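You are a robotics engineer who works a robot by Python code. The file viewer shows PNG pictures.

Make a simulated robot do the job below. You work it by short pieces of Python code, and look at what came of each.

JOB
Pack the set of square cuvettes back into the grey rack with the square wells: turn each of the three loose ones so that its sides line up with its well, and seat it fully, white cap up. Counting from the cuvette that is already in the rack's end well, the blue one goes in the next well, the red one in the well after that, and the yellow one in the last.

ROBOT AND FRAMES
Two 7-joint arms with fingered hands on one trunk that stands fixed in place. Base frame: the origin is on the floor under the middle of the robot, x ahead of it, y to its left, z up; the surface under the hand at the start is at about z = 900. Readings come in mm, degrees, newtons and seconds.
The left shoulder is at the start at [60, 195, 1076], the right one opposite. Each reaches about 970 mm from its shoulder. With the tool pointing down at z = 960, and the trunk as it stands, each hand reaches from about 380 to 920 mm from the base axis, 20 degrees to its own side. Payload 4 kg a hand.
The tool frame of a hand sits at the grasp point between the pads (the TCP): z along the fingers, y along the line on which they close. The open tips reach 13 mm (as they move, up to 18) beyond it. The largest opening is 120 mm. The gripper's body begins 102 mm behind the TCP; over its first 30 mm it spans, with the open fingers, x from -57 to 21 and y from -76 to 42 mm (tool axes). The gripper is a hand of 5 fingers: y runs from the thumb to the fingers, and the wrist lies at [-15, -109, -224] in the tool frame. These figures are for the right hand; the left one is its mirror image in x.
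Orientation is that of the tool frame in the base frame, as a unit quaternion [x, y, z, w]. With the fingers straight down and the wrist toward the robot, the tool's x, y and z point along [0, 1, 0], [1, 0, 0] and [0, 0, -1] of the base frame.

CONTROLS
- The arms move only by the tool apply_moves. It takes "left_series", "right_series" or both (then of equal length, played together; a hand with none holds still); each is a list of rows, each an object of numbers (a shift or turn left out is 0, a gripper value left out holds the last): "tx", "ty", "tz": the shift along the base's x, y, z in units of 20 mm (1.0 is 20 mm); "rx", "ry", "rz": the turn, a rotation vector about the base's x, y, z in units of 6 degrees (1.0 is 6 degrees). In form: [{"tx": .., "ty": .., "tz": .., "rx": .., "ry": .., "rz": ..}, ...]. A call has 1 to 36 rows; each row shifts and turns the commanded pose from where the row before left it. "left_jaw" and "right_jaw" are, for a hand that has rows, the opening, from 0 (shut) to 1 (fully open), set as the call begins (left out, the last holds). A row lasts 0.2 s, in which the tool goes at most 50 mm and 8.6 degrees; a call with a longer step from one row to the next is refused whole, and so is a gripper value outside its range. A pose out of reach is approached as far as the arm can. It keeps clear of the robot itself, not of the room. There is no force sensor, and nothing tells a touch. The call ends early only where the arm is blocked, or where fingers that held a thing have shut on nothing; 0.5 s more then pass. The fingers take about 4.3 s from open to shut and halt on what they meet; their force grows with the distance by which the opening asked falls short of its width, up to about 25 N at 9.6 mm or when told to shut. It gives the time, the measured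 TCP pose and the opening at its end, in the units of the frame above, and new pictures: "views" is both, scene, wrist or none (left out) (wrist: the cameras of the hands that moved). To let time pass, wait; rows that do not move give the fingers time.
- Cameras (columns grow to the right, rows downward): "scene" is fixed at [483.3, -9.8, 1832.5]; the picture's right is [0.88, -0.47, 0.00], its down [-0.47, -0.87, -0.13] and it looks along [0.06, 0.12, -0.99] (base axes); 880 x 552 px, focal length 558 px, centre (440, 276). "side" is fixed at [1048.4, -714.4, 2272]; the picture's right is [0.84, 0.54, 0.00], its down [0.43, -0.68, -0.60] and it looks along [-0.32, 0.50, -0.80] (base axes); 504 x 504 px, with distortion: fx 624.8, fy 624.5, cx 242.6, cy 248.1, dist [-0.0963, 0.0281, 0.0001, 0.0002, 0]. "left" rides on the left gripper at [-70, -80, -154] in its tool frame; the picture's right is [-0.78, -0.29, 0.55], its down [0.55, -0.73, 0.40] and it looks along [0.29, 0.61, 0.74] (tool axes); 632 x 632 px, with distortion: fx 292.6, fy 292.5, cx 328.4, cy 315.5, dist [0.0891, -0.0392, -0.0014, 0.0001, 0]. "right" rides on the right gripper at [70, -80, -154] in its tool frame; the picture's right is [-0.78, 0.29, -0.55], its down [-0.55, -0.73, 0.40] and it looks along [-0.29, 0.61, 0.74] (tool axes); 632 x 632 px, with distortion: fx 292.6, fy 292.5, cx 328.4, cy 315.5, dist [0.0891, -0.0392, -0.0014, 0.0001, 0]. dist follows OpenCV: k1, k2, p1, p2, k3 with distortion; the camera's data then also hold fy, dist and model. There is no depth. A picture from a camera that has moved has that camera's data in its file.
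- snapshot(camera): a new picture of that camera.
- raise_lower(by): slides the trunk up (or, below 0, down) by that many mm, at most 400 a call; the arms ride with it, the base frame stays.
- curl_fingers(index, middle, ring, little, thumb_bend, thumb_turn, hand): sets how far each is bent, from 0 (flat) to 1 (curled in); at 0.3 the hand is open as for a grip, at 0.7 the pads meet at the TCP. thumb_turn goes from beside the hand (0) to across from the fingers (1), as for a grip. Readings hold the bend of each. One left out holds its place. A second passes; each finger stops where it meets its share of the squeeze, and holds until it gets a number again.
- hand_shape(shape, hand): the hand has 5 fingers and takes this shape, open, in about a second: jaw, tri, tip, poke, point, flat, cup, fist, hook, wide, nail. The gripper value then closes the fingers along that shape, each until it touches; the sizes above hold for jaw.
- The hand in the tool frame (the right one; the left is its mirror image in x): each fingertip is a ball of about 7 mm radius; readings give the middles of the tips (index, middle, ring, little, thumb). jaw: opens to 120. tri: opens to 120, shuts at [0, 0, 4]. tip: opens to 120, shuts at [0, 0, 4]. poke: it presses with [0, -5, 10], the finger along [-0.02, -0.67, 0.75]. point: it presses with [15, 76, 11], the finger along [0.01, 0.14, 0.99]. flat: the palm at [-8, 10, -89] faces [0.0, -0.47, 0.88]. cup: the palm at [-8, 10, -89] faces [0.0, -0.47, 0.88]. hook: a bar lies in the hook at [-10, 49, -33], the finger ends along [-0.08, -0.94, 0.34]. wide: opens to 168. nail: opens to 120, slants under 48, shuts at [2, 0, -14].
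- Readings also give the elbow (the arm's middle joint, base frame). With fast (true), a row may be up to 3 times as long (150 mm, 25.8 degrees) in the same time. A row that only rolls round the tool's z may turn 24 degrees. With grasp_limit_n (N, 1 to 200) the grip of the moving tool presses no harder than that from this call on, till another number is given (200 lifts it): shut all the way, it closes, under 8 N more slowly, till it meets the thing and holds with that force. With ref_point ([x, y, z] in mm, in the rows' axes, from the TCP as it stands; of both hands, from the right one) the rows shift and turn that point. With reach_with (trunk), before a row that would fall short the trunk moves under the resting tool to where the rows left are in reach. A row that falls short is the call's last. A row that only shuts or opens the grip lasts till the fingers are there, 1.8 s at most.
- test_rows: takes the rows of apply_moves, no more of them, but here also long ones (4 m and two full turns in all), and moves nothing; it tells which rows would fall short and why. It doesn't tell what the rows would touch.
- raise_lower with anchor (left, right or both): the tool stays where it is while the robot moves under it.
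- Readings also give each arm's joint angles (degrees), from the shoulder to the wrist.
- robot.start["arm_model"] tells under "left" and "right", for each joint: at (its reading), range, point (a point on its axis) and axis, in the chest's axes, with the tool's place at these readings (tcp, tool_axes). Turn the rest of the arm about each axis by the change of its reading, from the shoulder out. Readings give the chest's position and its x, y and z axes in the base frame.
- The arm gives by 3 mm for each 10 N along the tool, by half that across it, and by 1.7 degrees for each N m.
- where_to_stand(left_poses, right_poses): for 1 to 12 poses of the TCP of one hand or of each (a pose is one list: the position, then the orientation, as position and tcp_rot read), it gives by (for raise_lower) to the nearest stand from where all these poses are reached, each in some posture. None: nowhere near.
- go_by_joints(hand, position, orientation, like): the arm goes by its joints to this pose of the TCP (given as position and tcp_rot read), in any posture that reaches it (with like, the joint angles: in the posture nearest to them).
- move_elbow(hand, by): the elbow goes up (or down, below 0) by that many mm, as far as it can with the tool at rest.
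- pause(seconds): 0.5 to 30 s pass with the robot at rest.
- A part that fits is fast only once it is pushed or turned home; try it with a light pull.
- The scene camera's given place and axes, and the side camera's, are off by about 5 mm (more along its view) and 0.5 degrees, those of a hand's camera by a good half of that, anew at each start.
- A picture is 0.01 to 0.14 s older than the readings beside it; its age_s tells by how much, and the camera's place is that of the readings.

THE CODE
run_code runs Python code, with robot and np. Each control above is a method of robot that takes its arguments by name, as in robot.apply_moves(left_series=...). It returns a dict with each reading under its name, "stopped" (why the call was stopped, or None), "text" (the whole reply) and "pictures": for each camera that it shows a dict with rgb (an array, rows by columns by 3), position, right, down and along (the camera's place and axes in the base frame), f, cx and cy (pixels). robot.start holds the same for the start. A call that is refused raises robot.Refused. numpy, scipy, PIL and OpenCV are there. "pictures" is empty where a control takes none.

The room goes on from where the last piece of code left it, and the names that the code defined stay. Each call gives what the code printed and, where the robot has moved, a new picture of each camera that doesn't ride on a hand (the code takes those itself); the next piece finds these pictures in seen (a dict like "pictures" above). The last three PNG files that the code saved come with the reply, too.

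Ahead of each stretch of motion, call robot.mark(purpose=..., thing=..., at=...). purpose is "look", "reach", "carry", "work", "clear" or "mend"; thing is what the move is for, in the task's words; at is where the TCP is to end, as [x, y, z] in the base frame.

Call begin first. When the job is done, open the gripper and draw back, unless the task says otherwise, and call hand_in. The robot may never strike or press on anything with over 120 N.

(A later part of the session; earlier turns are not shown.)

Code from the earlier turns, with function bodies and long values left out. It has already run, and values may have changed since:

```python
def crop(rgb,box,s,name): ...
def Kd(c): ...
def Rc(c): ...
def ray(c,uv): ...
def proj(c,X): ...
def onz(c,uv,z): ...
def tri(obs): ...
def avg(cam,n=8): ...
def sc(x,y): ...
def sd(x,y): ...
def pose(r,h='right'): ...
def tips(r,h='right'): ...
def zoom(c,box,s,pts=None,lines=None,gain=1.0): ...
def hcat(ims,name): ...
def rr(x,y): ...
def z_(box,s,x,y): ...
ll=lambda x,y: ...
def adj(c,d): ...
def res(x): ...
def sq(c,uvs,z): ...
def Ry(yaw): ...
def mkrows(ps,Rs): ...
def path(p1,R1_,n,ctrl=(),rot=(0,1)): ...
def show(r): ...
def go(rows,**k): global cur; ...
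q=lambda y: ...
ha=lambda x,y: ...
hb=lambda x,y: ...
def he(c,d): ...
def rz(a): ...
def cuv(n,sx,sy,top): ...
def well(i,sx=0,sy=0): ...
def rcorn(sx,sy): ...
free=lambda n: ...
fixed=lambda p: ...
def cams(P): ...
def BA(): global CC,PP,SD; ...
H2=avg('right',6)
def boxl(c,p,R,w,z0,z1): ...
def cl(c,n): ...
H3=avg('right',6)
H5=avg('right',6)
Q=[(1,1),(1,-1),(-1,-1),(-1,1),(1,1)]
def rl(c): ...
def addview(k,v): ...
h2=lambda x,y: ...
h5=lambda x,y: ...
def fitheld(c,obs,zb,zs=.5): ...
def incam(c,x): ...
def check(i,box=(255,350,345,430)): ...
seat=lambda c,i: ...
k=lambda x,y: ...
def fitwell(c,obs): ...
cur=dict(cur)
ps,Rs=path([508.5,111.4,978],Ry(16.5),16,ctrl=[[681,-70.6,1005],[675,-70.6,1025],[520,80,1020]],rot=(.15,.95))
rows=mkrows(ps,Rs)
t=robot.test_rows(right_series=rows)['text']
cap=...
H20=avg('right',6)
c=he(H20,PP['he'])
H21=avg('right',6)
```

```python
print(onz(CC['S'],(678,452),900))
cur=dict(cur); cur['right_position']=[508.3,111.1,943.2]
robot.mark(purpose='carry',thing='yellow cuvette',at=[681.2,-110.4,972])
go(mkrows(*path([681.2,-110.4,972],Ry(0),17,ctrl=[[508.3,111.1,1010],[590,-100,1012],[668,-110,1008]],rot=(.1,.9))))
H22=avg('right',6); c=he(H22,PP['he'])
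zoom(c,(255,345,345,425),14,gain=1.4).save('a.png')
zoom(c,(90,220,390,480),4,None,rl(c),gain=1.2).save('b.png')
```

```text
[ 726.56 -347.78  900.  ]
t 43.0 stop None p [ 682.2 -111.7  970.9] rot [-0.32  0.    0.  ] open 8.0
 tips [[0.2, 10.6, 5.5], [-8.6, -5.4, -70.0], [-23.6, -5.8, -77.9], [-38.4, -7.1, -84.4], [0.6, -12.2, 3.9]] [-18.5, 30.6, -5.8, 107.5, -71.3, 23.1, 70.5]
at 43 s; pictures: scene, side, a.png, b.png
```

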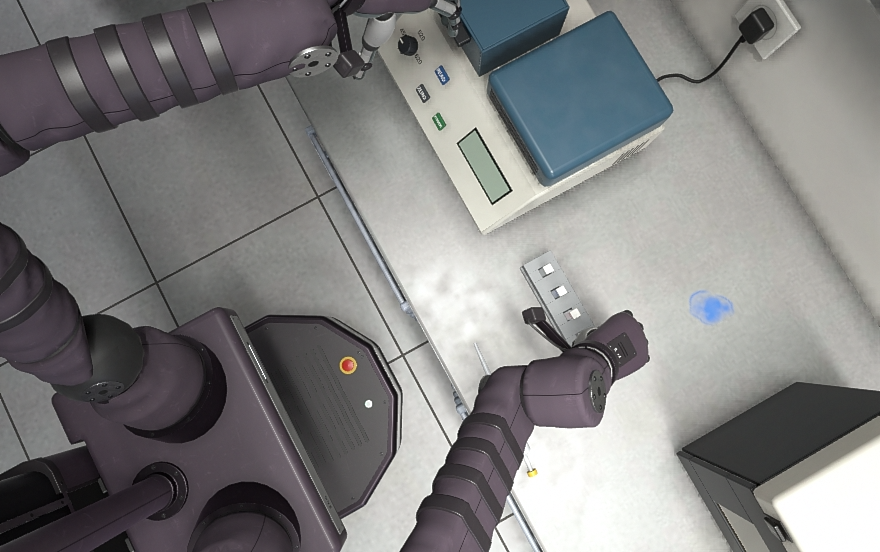

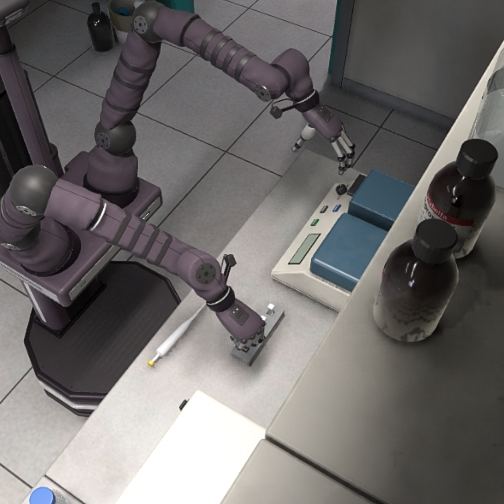

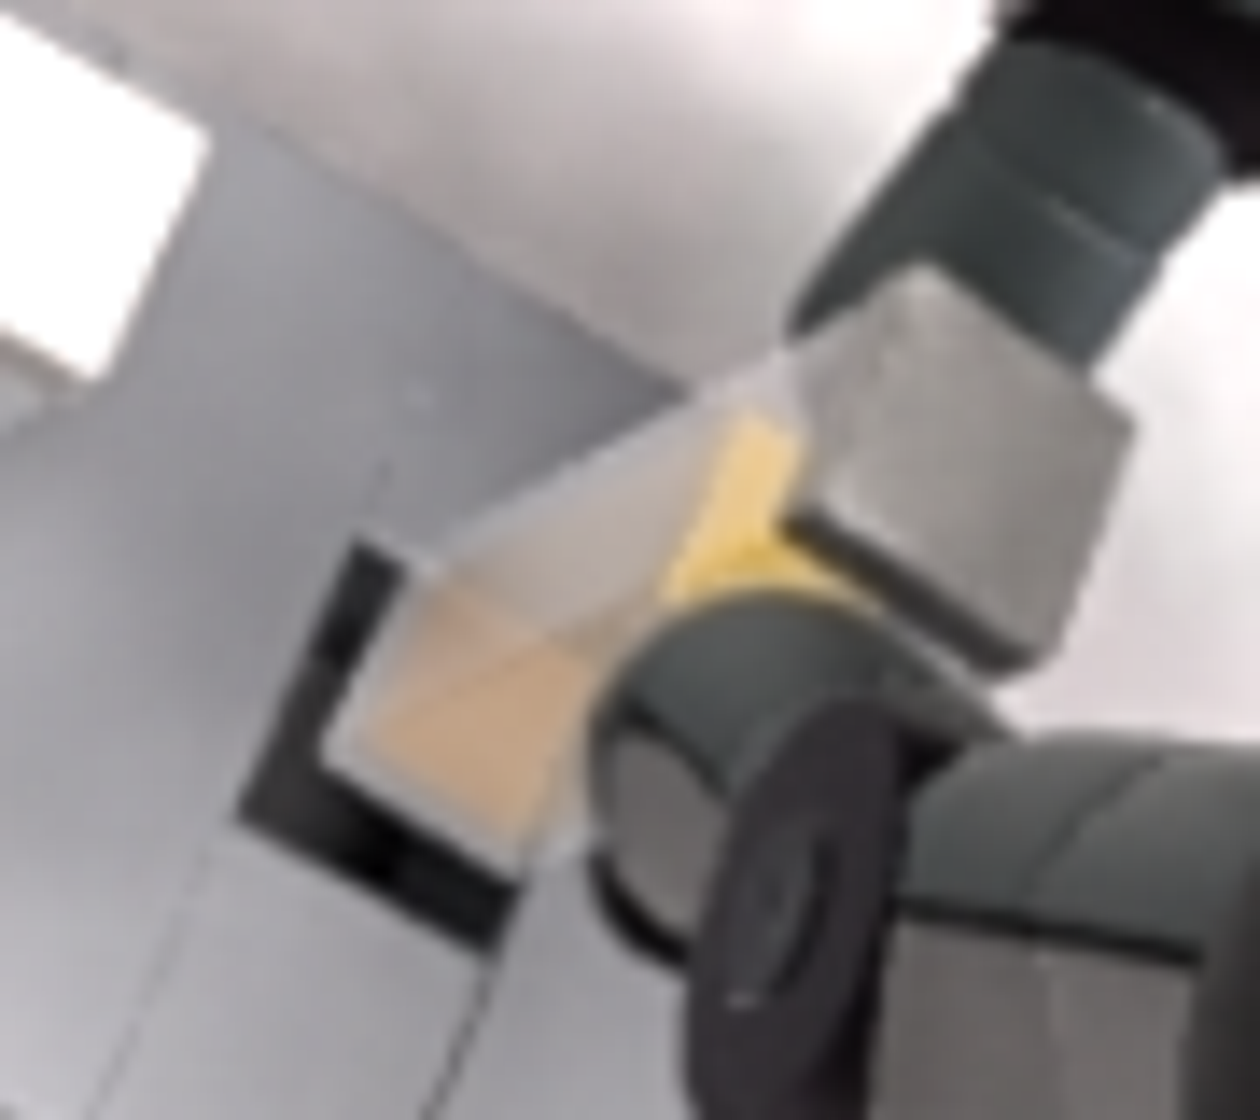

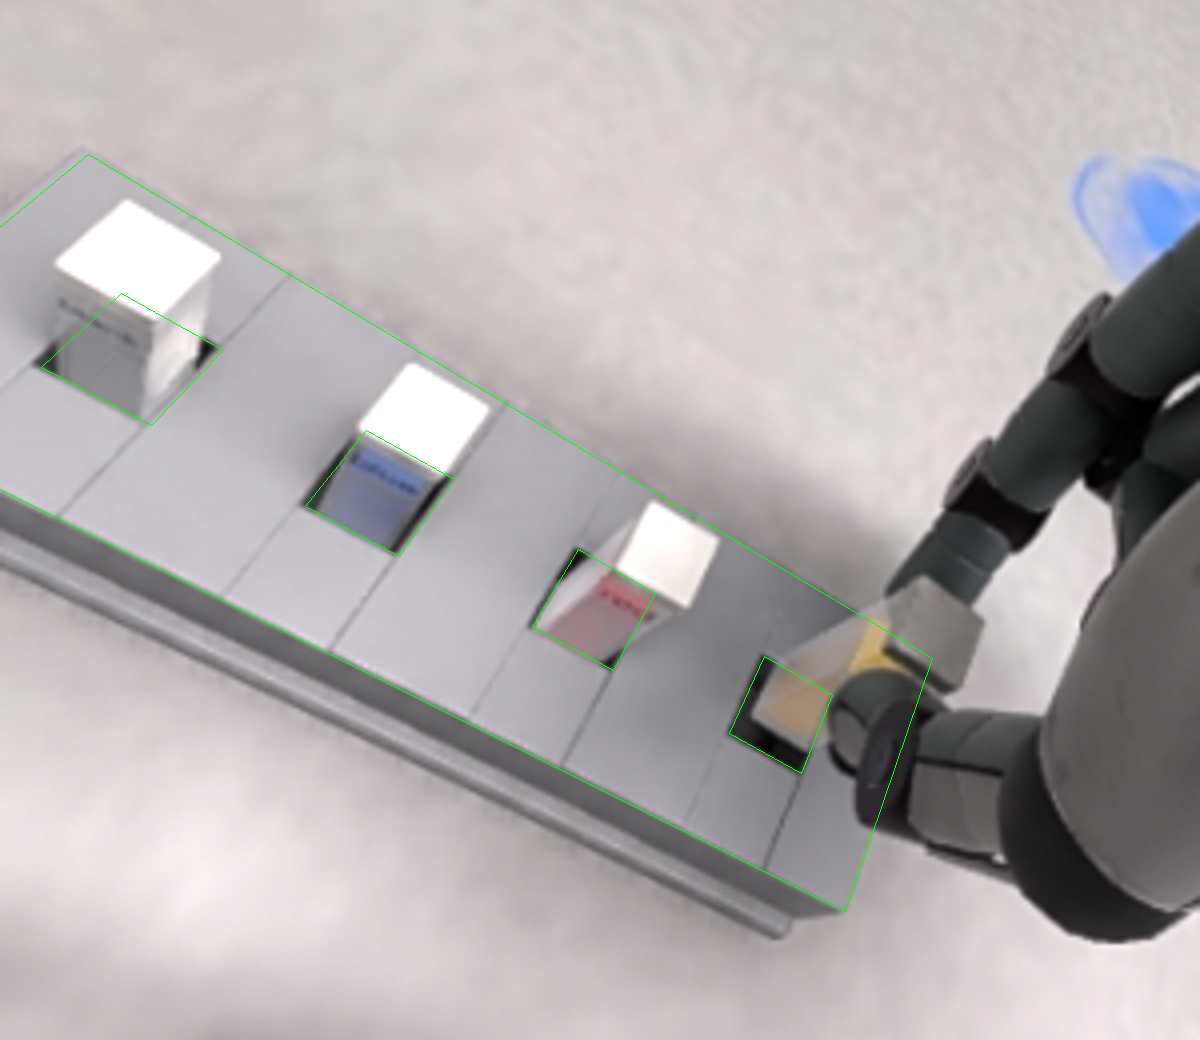

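```python
print(c['position'], H22['position'], H5['position'], H3['position'])
off=43.1
xb=fitheld(c,[(1,1,1,k(922,255)),(1,-1,1,k(1140,418)),(-1,-1,1,k(1050,660)),(-1,1,1,k(817,497)),(1,1,0,k(418,560)),(-1,1,0,k(315,760)),(-1,-1,0,k(515,885))],972-off)
w=fitwell(c,[(1,1,k(357,533)),(-1,1,k(232,817)),(-1,-1,k(493,958))]); print(w-xb[:3])
HELD=incam(c,xb)
```

```text
[ 601.51  -37.93 1128.05] [ 602.   -39.7 1124.8] [ 600.3   40.8 1127.8] [ 425.5  163.9 1097.5]
held [ 680.28 -109.24  928.89   -0.27    2.45   -3.92] [0.24 0.23 0.47 0.24 0.24 0.62] 1.2979791568338088
well [ 680.48 -109.82] [ 0.06  0.64  0.26 -0.21 -0.36 -0.38]
[ 0.21 -0.59 -6.34]
at 43 s; pictures: none, as the robot has not moved
```

```python
go([dict(tx=.1/20,ty=-.1/20,tz=-1.3/20,rz=1.3/6,ry=-.7/6)]*3,ref_point=[-1.3,.7,-43])
H23,p=check(3)
zoom(H23,(255,345,345,425),14,gain=1.4).save('b.png')
```

```text
t 44.1 stop None p [ 681.5 -110.4  967.9] rot [-0.08 -1.86  3.97] open 8.0
 tips [[0.2, 10.6, 5.5], [-8.6, -5.4, -70.0], [-23.6, -5.8, -77.9], [-38.4, -7.1, -84.4], [0.6, -12.2, 3.9]] [-19.0, 29.8, -8.4, 110.0, -77.3, 17.6, 73.0]
foot [ 680.7  -110.42  925.81] to well [-0.2   0.1  -3.25] rot [-0.01  0.45  0.1 ]
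at 44 s; pictures: scene, side, a.png, b.png
```

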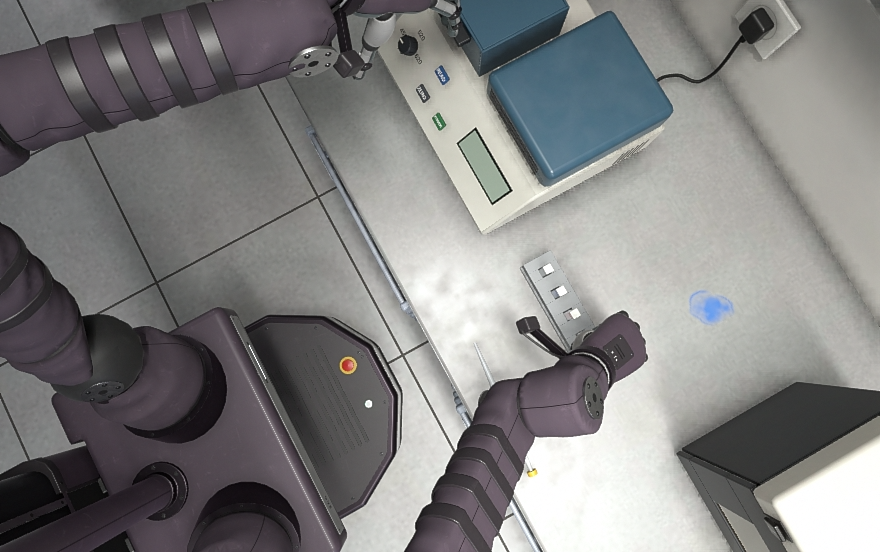

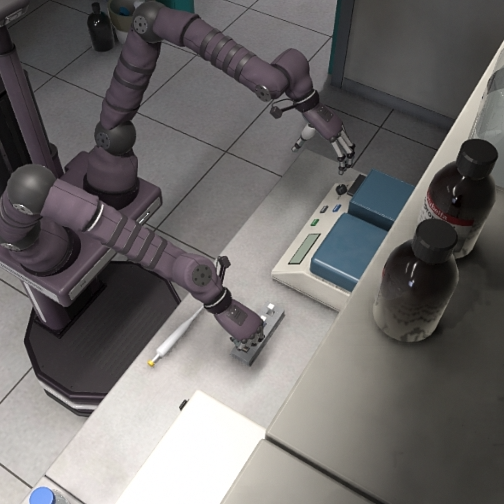

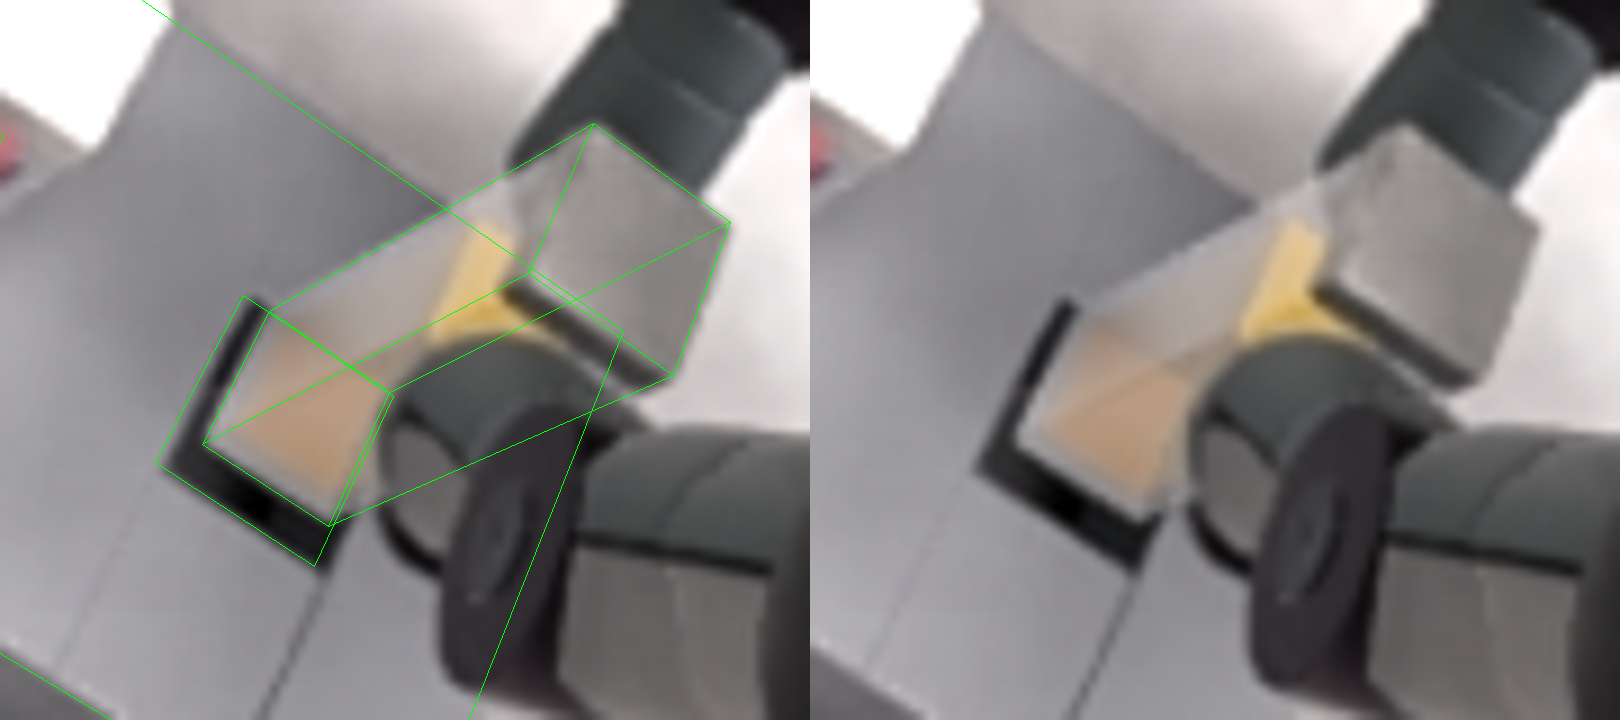

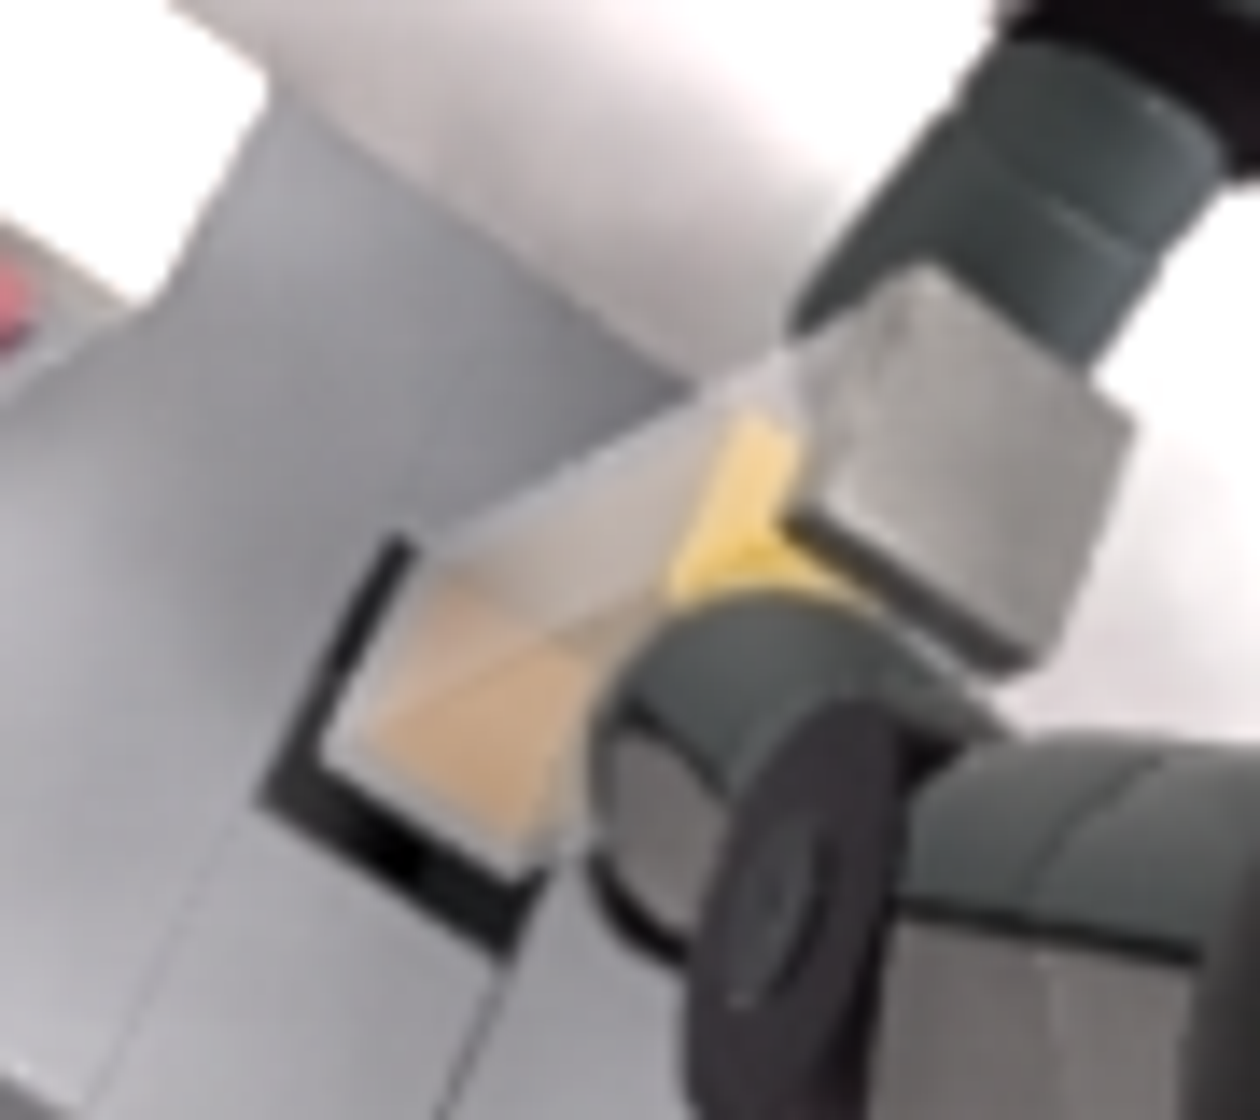

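```python
c=he(H23,PP['he'])
w=fitwell(c,[(1,1,k(396,527)),(-1,1,k(253,800)),(-1,-1,k(507,964))]); d=w-p; print(d)
assert np.abs(d[:2]).max()<1.3
robot.mark(purpose='carry',thing='yellow cuvette',at=[681,-111,946.3])
rows=[dict(tx=float(d[0]-.2)/20,ty=float(d[1]*.6)/20,tz=-1.2/20)]+[dict(tz=-z/20) for z in (2.8,4,4.5,4.3,3.2,1.7)]
go(rows)
H24,p=check(3)
```

```text
well [ 680.61 -111.22] [-0.24  0.67  0.34 -0.17 -0.17 -0.44]
[-0.09 -0.8  -3.25]
t 45.9 stop None p [ 679.9 -111.9  948.1] rot [-0.08 -2.03  3.97] open 8.0
 tips [[0.2, 10.6, 5.5], [-8.6, -5.4, -70.0], [-23.6, -5.8, -77.9], [-38.4, -7.1, -84.4], [-0.5, -12.3, 3.1]] [-20.5, 31.6, -12.8, 111.3, -86.3, 13.8, 82.2]
foot [ 680.35 -110.48  904.94] to well [ 0.15  0.16 17.62] rot [-0.05  0.46  0.09]
at 46 s; pictures: scene, side, a.png
```

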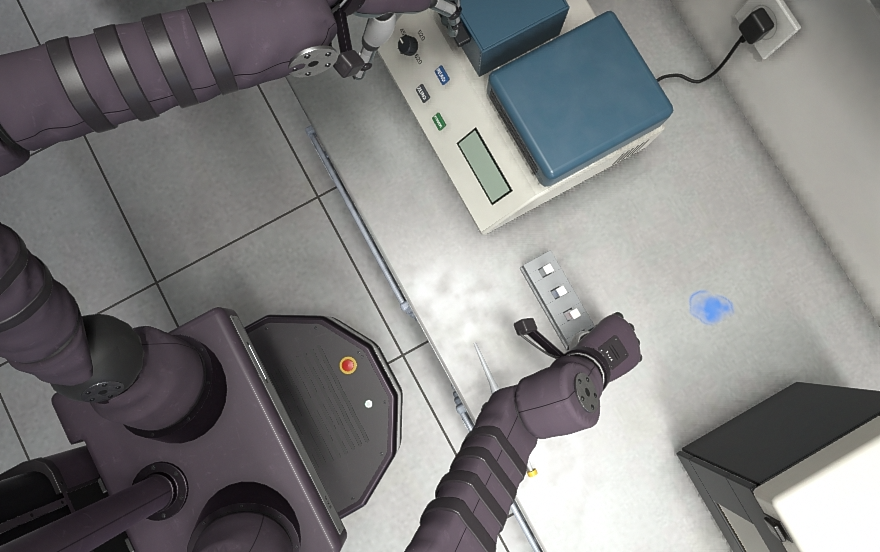

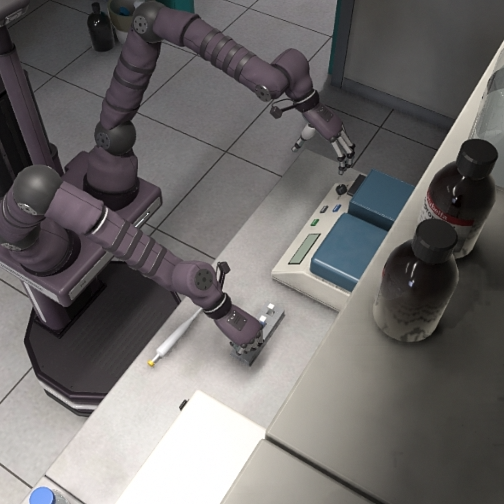

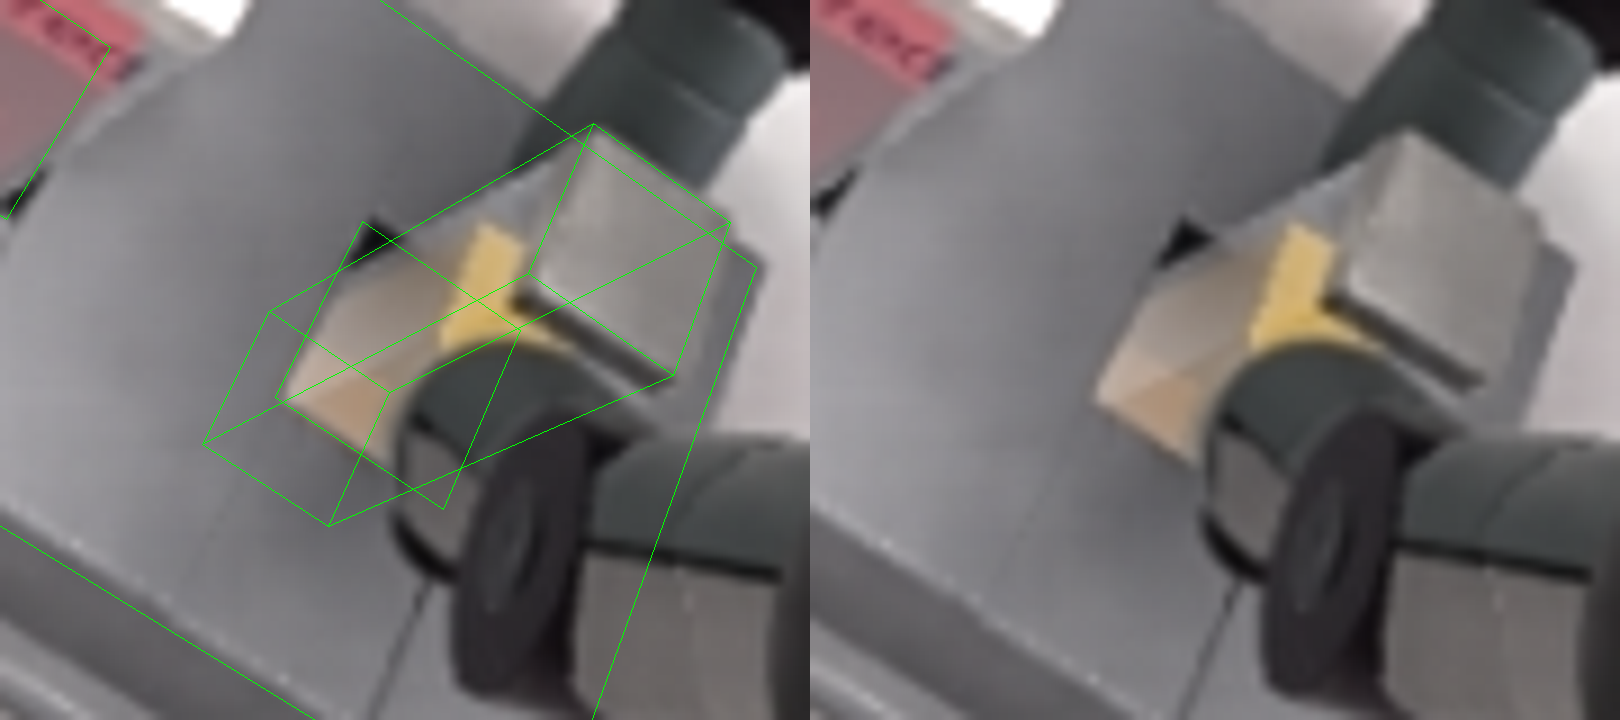

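```python
robot.mark(purpose='clear',thing='yellow cuvette',at=[681,-111,947])
go([{}],right_jaw=0.25)
H25=avg('right',6); c=he(H25,PP['he'])
zoom(c,(70,210,380,460),5,None,rl(c)+seat(c,0)+seat(c,1)+seat(c,2)+seat(c,3),gain=1.2).save('b.png')
```

```text
t 47.4 stop None p [ 679.5 -111.1  946.6] rot [-0.08 -1.86  3.81] open 29.7
 tips [[-0.2, 21.5, 4.5], [-7.6, -8.1, -56.2], [-24.8, -10.0, -66.0], [-36.4, -10.6, -74.4], [-0.3, -23.1, 3.9]] [-20.5, 31.7, -12.9, 111.4, -86.5, 13.7, 82.4]
at 47 s; pictures: scene, side, b.png
```

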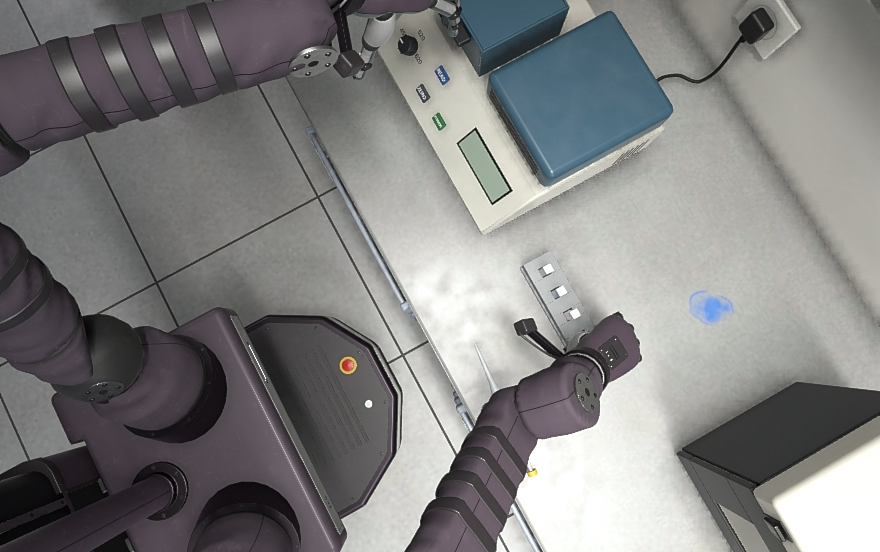

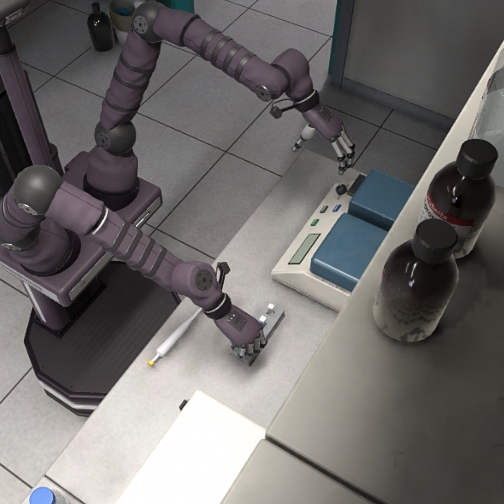

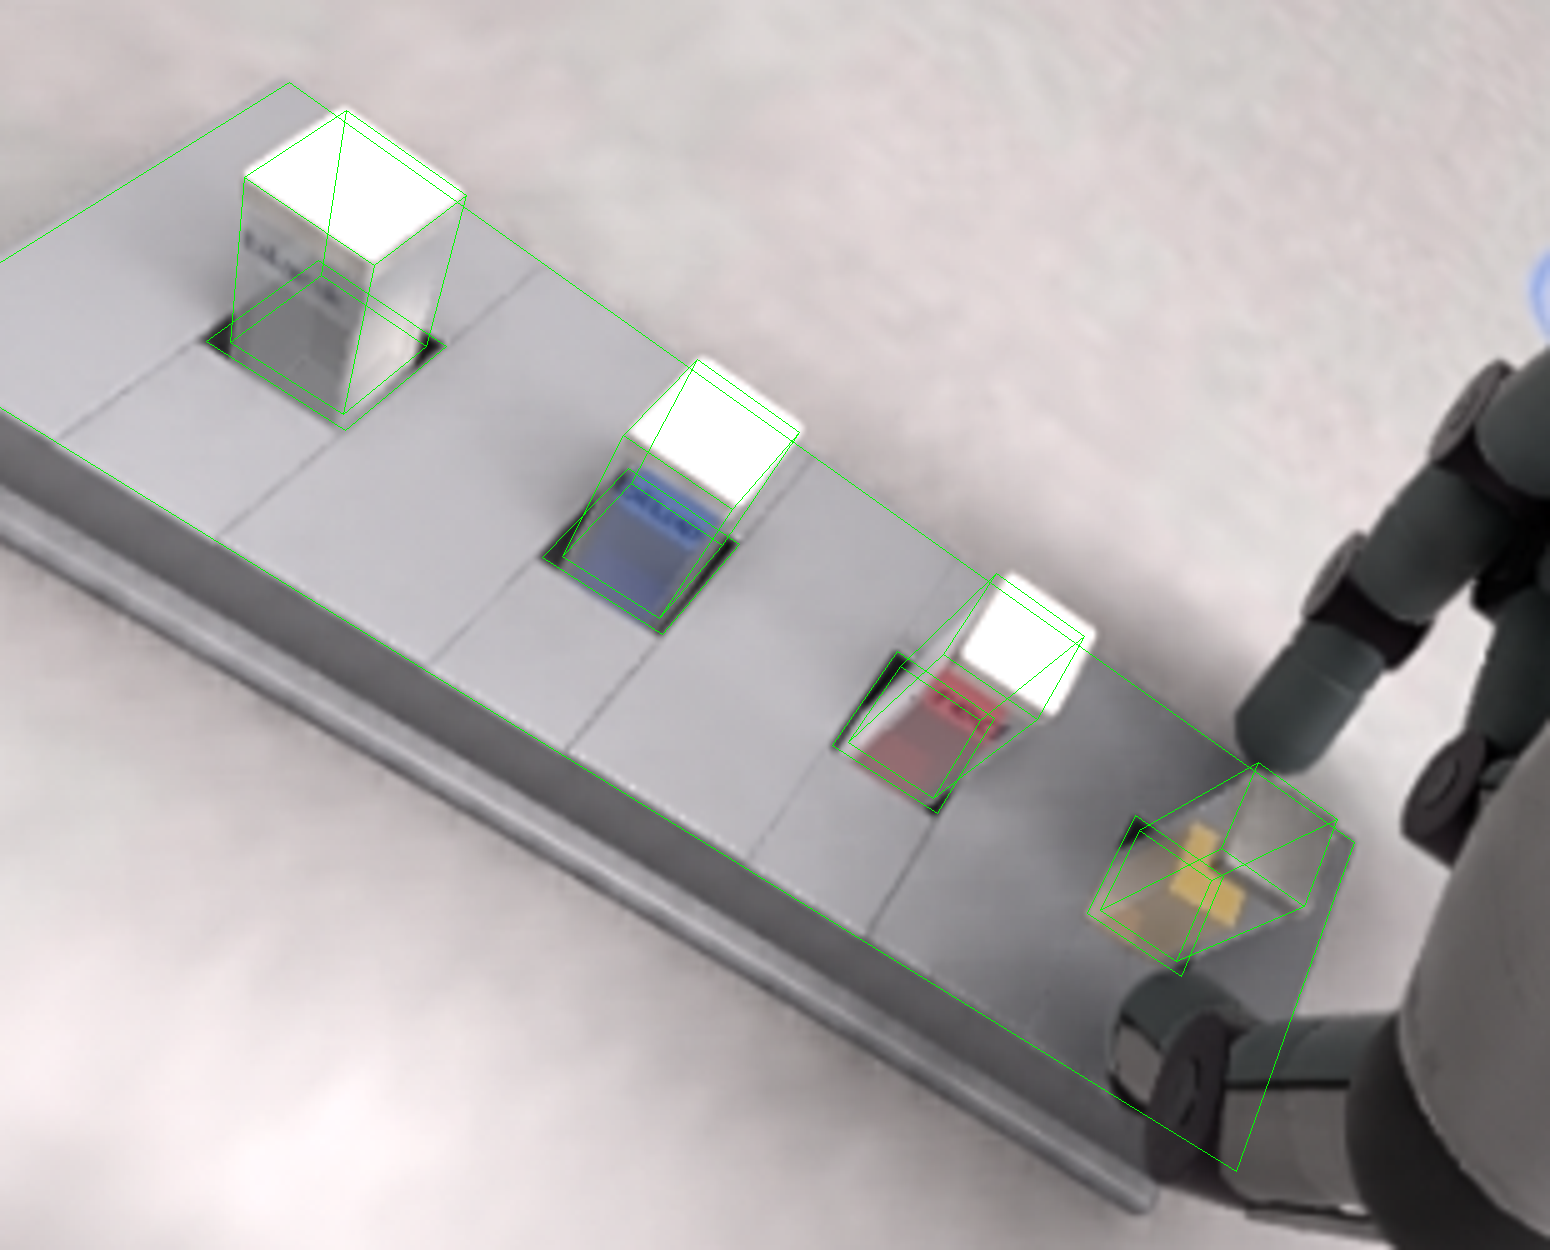

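```python
robot.mark(purpose='clear',thing='yellow cuvette',at=[600,-190,1110])
p0=pose(cur)[0]
go(mkrows(*path([600,-190,1110],Ry(0),13,ctrl=[p0+[0,0,60],p0+[0,0,120]],rot=(.3,1))),right_jaw=0.8)
H26=avg('right',6); c=he(H26,PP['he'])
Sn=adj(avg('scene',2),PP['S']); Dn=adj(avg('side',2),PP['D'])
caps=lambda c:sum([cap(c,i) for i in range(4)],[])
hcat([zoom(Sn,(515,245,610,365),9,None,caps(Sn)),zoom(Dn,(225,295,295,370),14,None,caps(Dn))],'b.png')
u=proj(c,[well(i)(PP) for i in range(4)]).mean(0).astype(int)
zoom(c,(max(0,u[0]-130),u[1]-110,u[0]+120,u[1]+100),5,None,caps(c)).save('a.png')
def cen(c,X,r):
    u=proj(c,X)[0]; x0,y0=(u-r).astype(int); a=c['rgb'][y0:y0+2*r+2,x0:x0+2*r+2].min(2); m=np.clip((a-(a.max()-35))/25,0,1); yy,xx=np.indices(a.shape)
    return np.array([x0+(xx*m).sum()/m.sum(),y0+(yy*m).sum()/m.sum()])
for i in range(4):
    X=np.r_[well(i)(PP)[:2],953.5]; print(i,tri([(cc,cen(cc,X,r)) for cc,r in ((Sn,8),(Dn,5),(c,16))])[0])
```

```text
t 51.2 stop None p [ 600.9 -190.3 1109.3] rot [-0.08 -0.08  0.16] open 97.4
 tips [[0.2, 54.6, 4.9], [-7.6, -8.1, -56.2], [-24.8, -10.0, -66.0], [-36.4, -10.6, -74.4], [0.0, -56.2, 3.5]] [-12.4, 7.5, 4.1, 111.8, -47.6, 36.6, 42.5]
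0 [680.3    9.31 952.75]
1 [681.   -31.02 952.39]
2 [681.43 -72.17 953.35]
3 [ 679.5  -111.41  953.2 ]
at 51 s; pictures: scene, side, b.png, a.png
```

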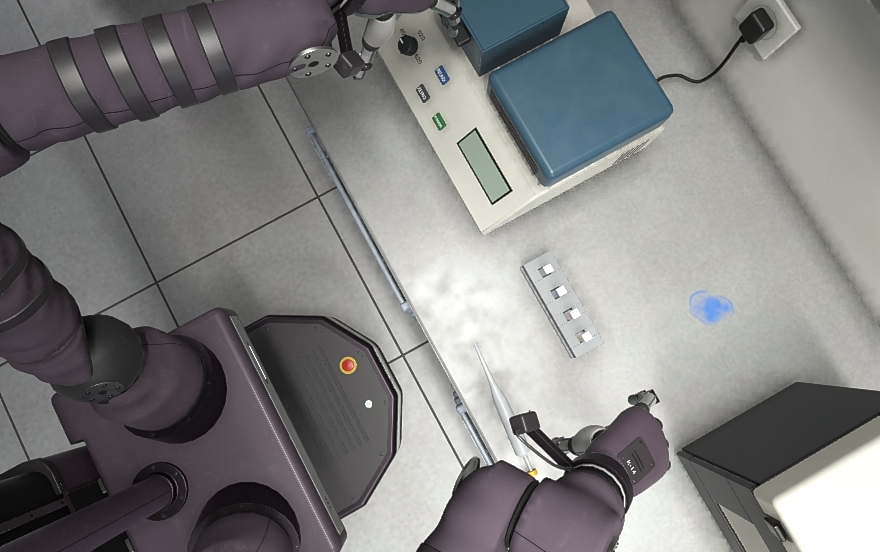

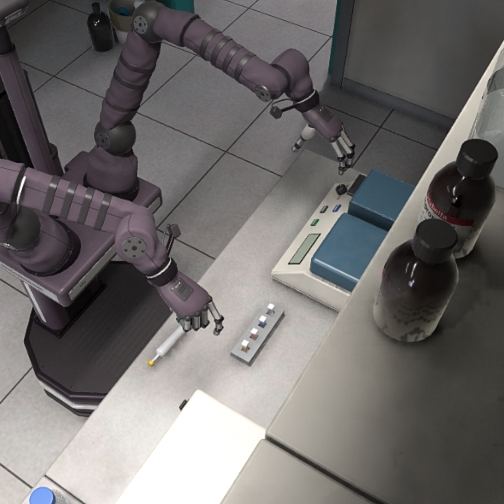

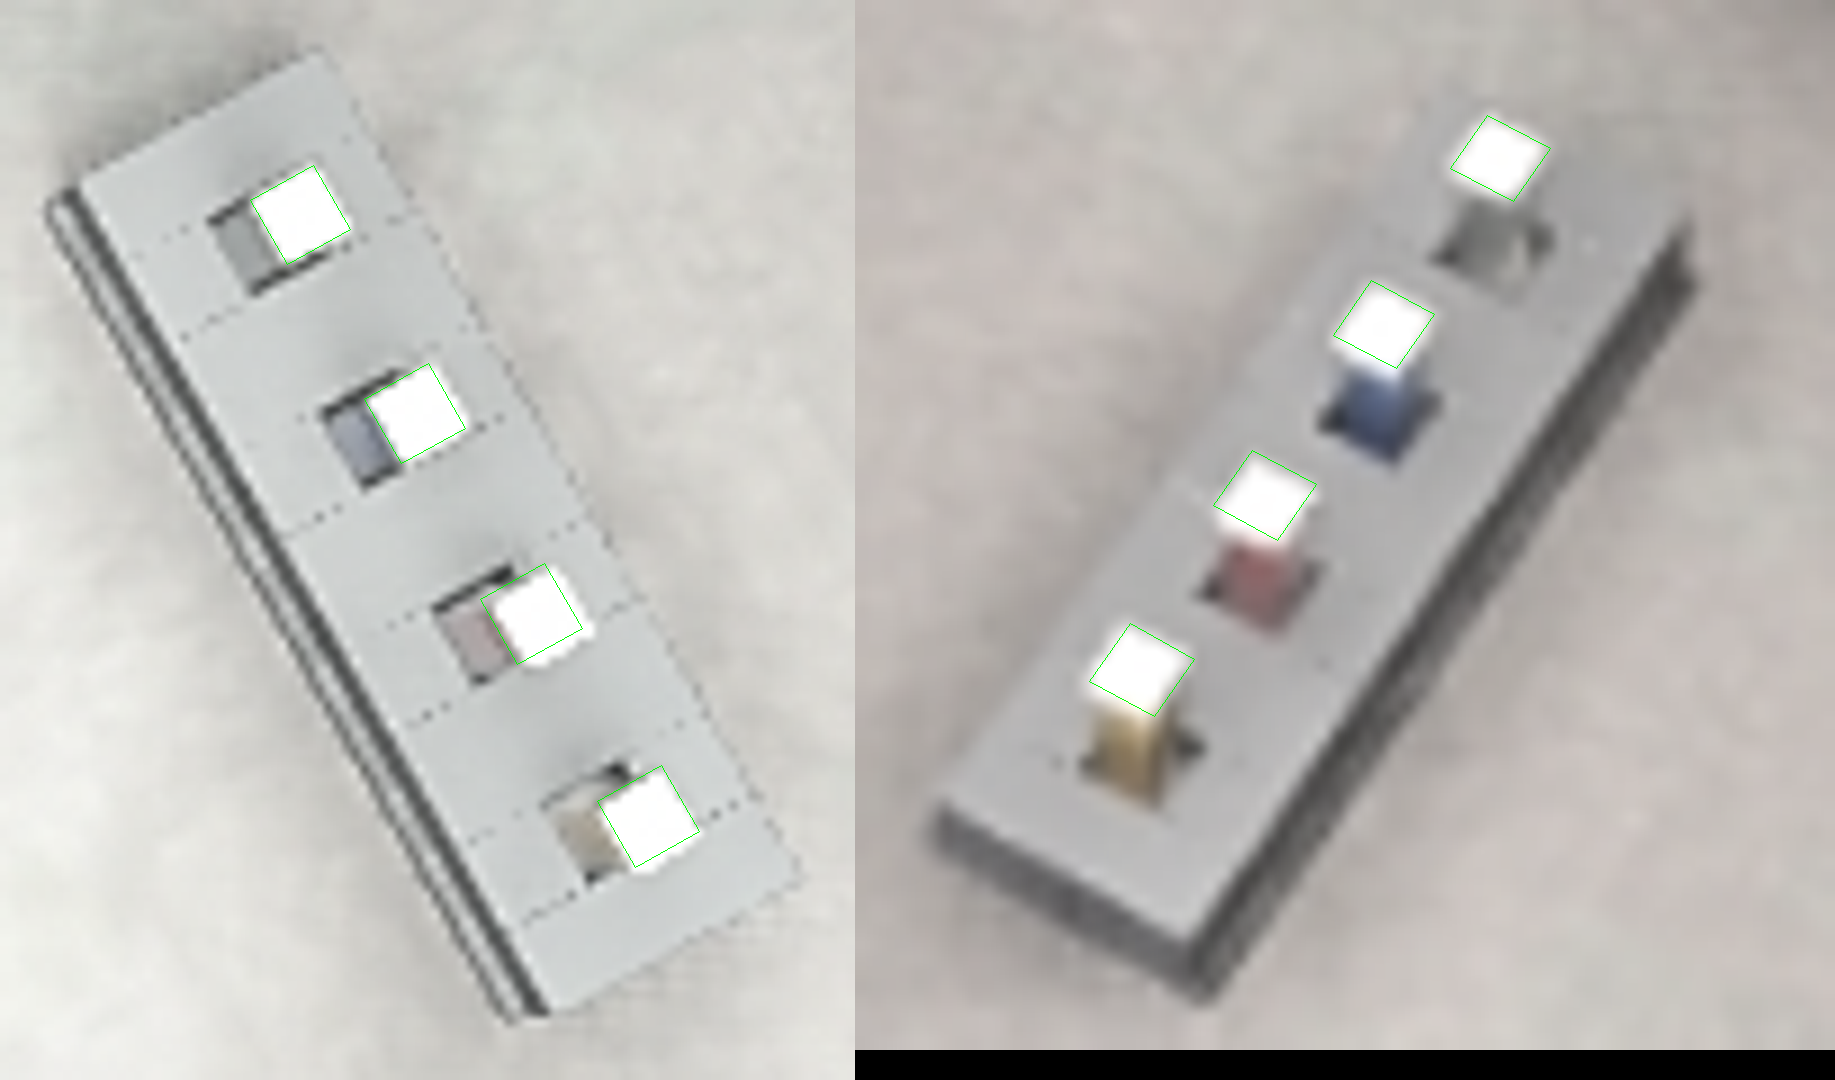

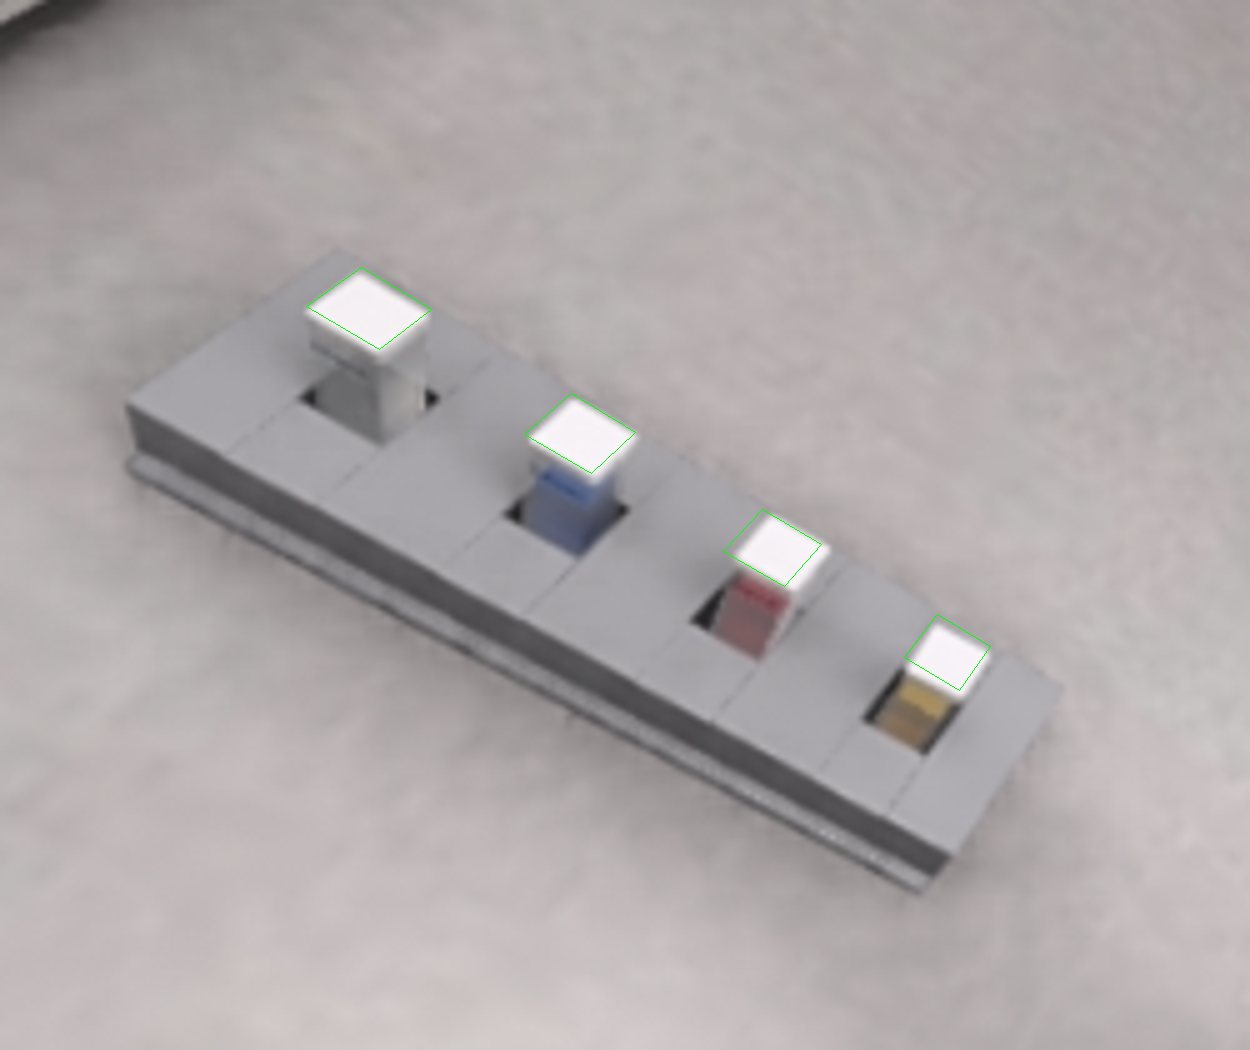

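Request:
hand_in()

```text
Handed in.
```

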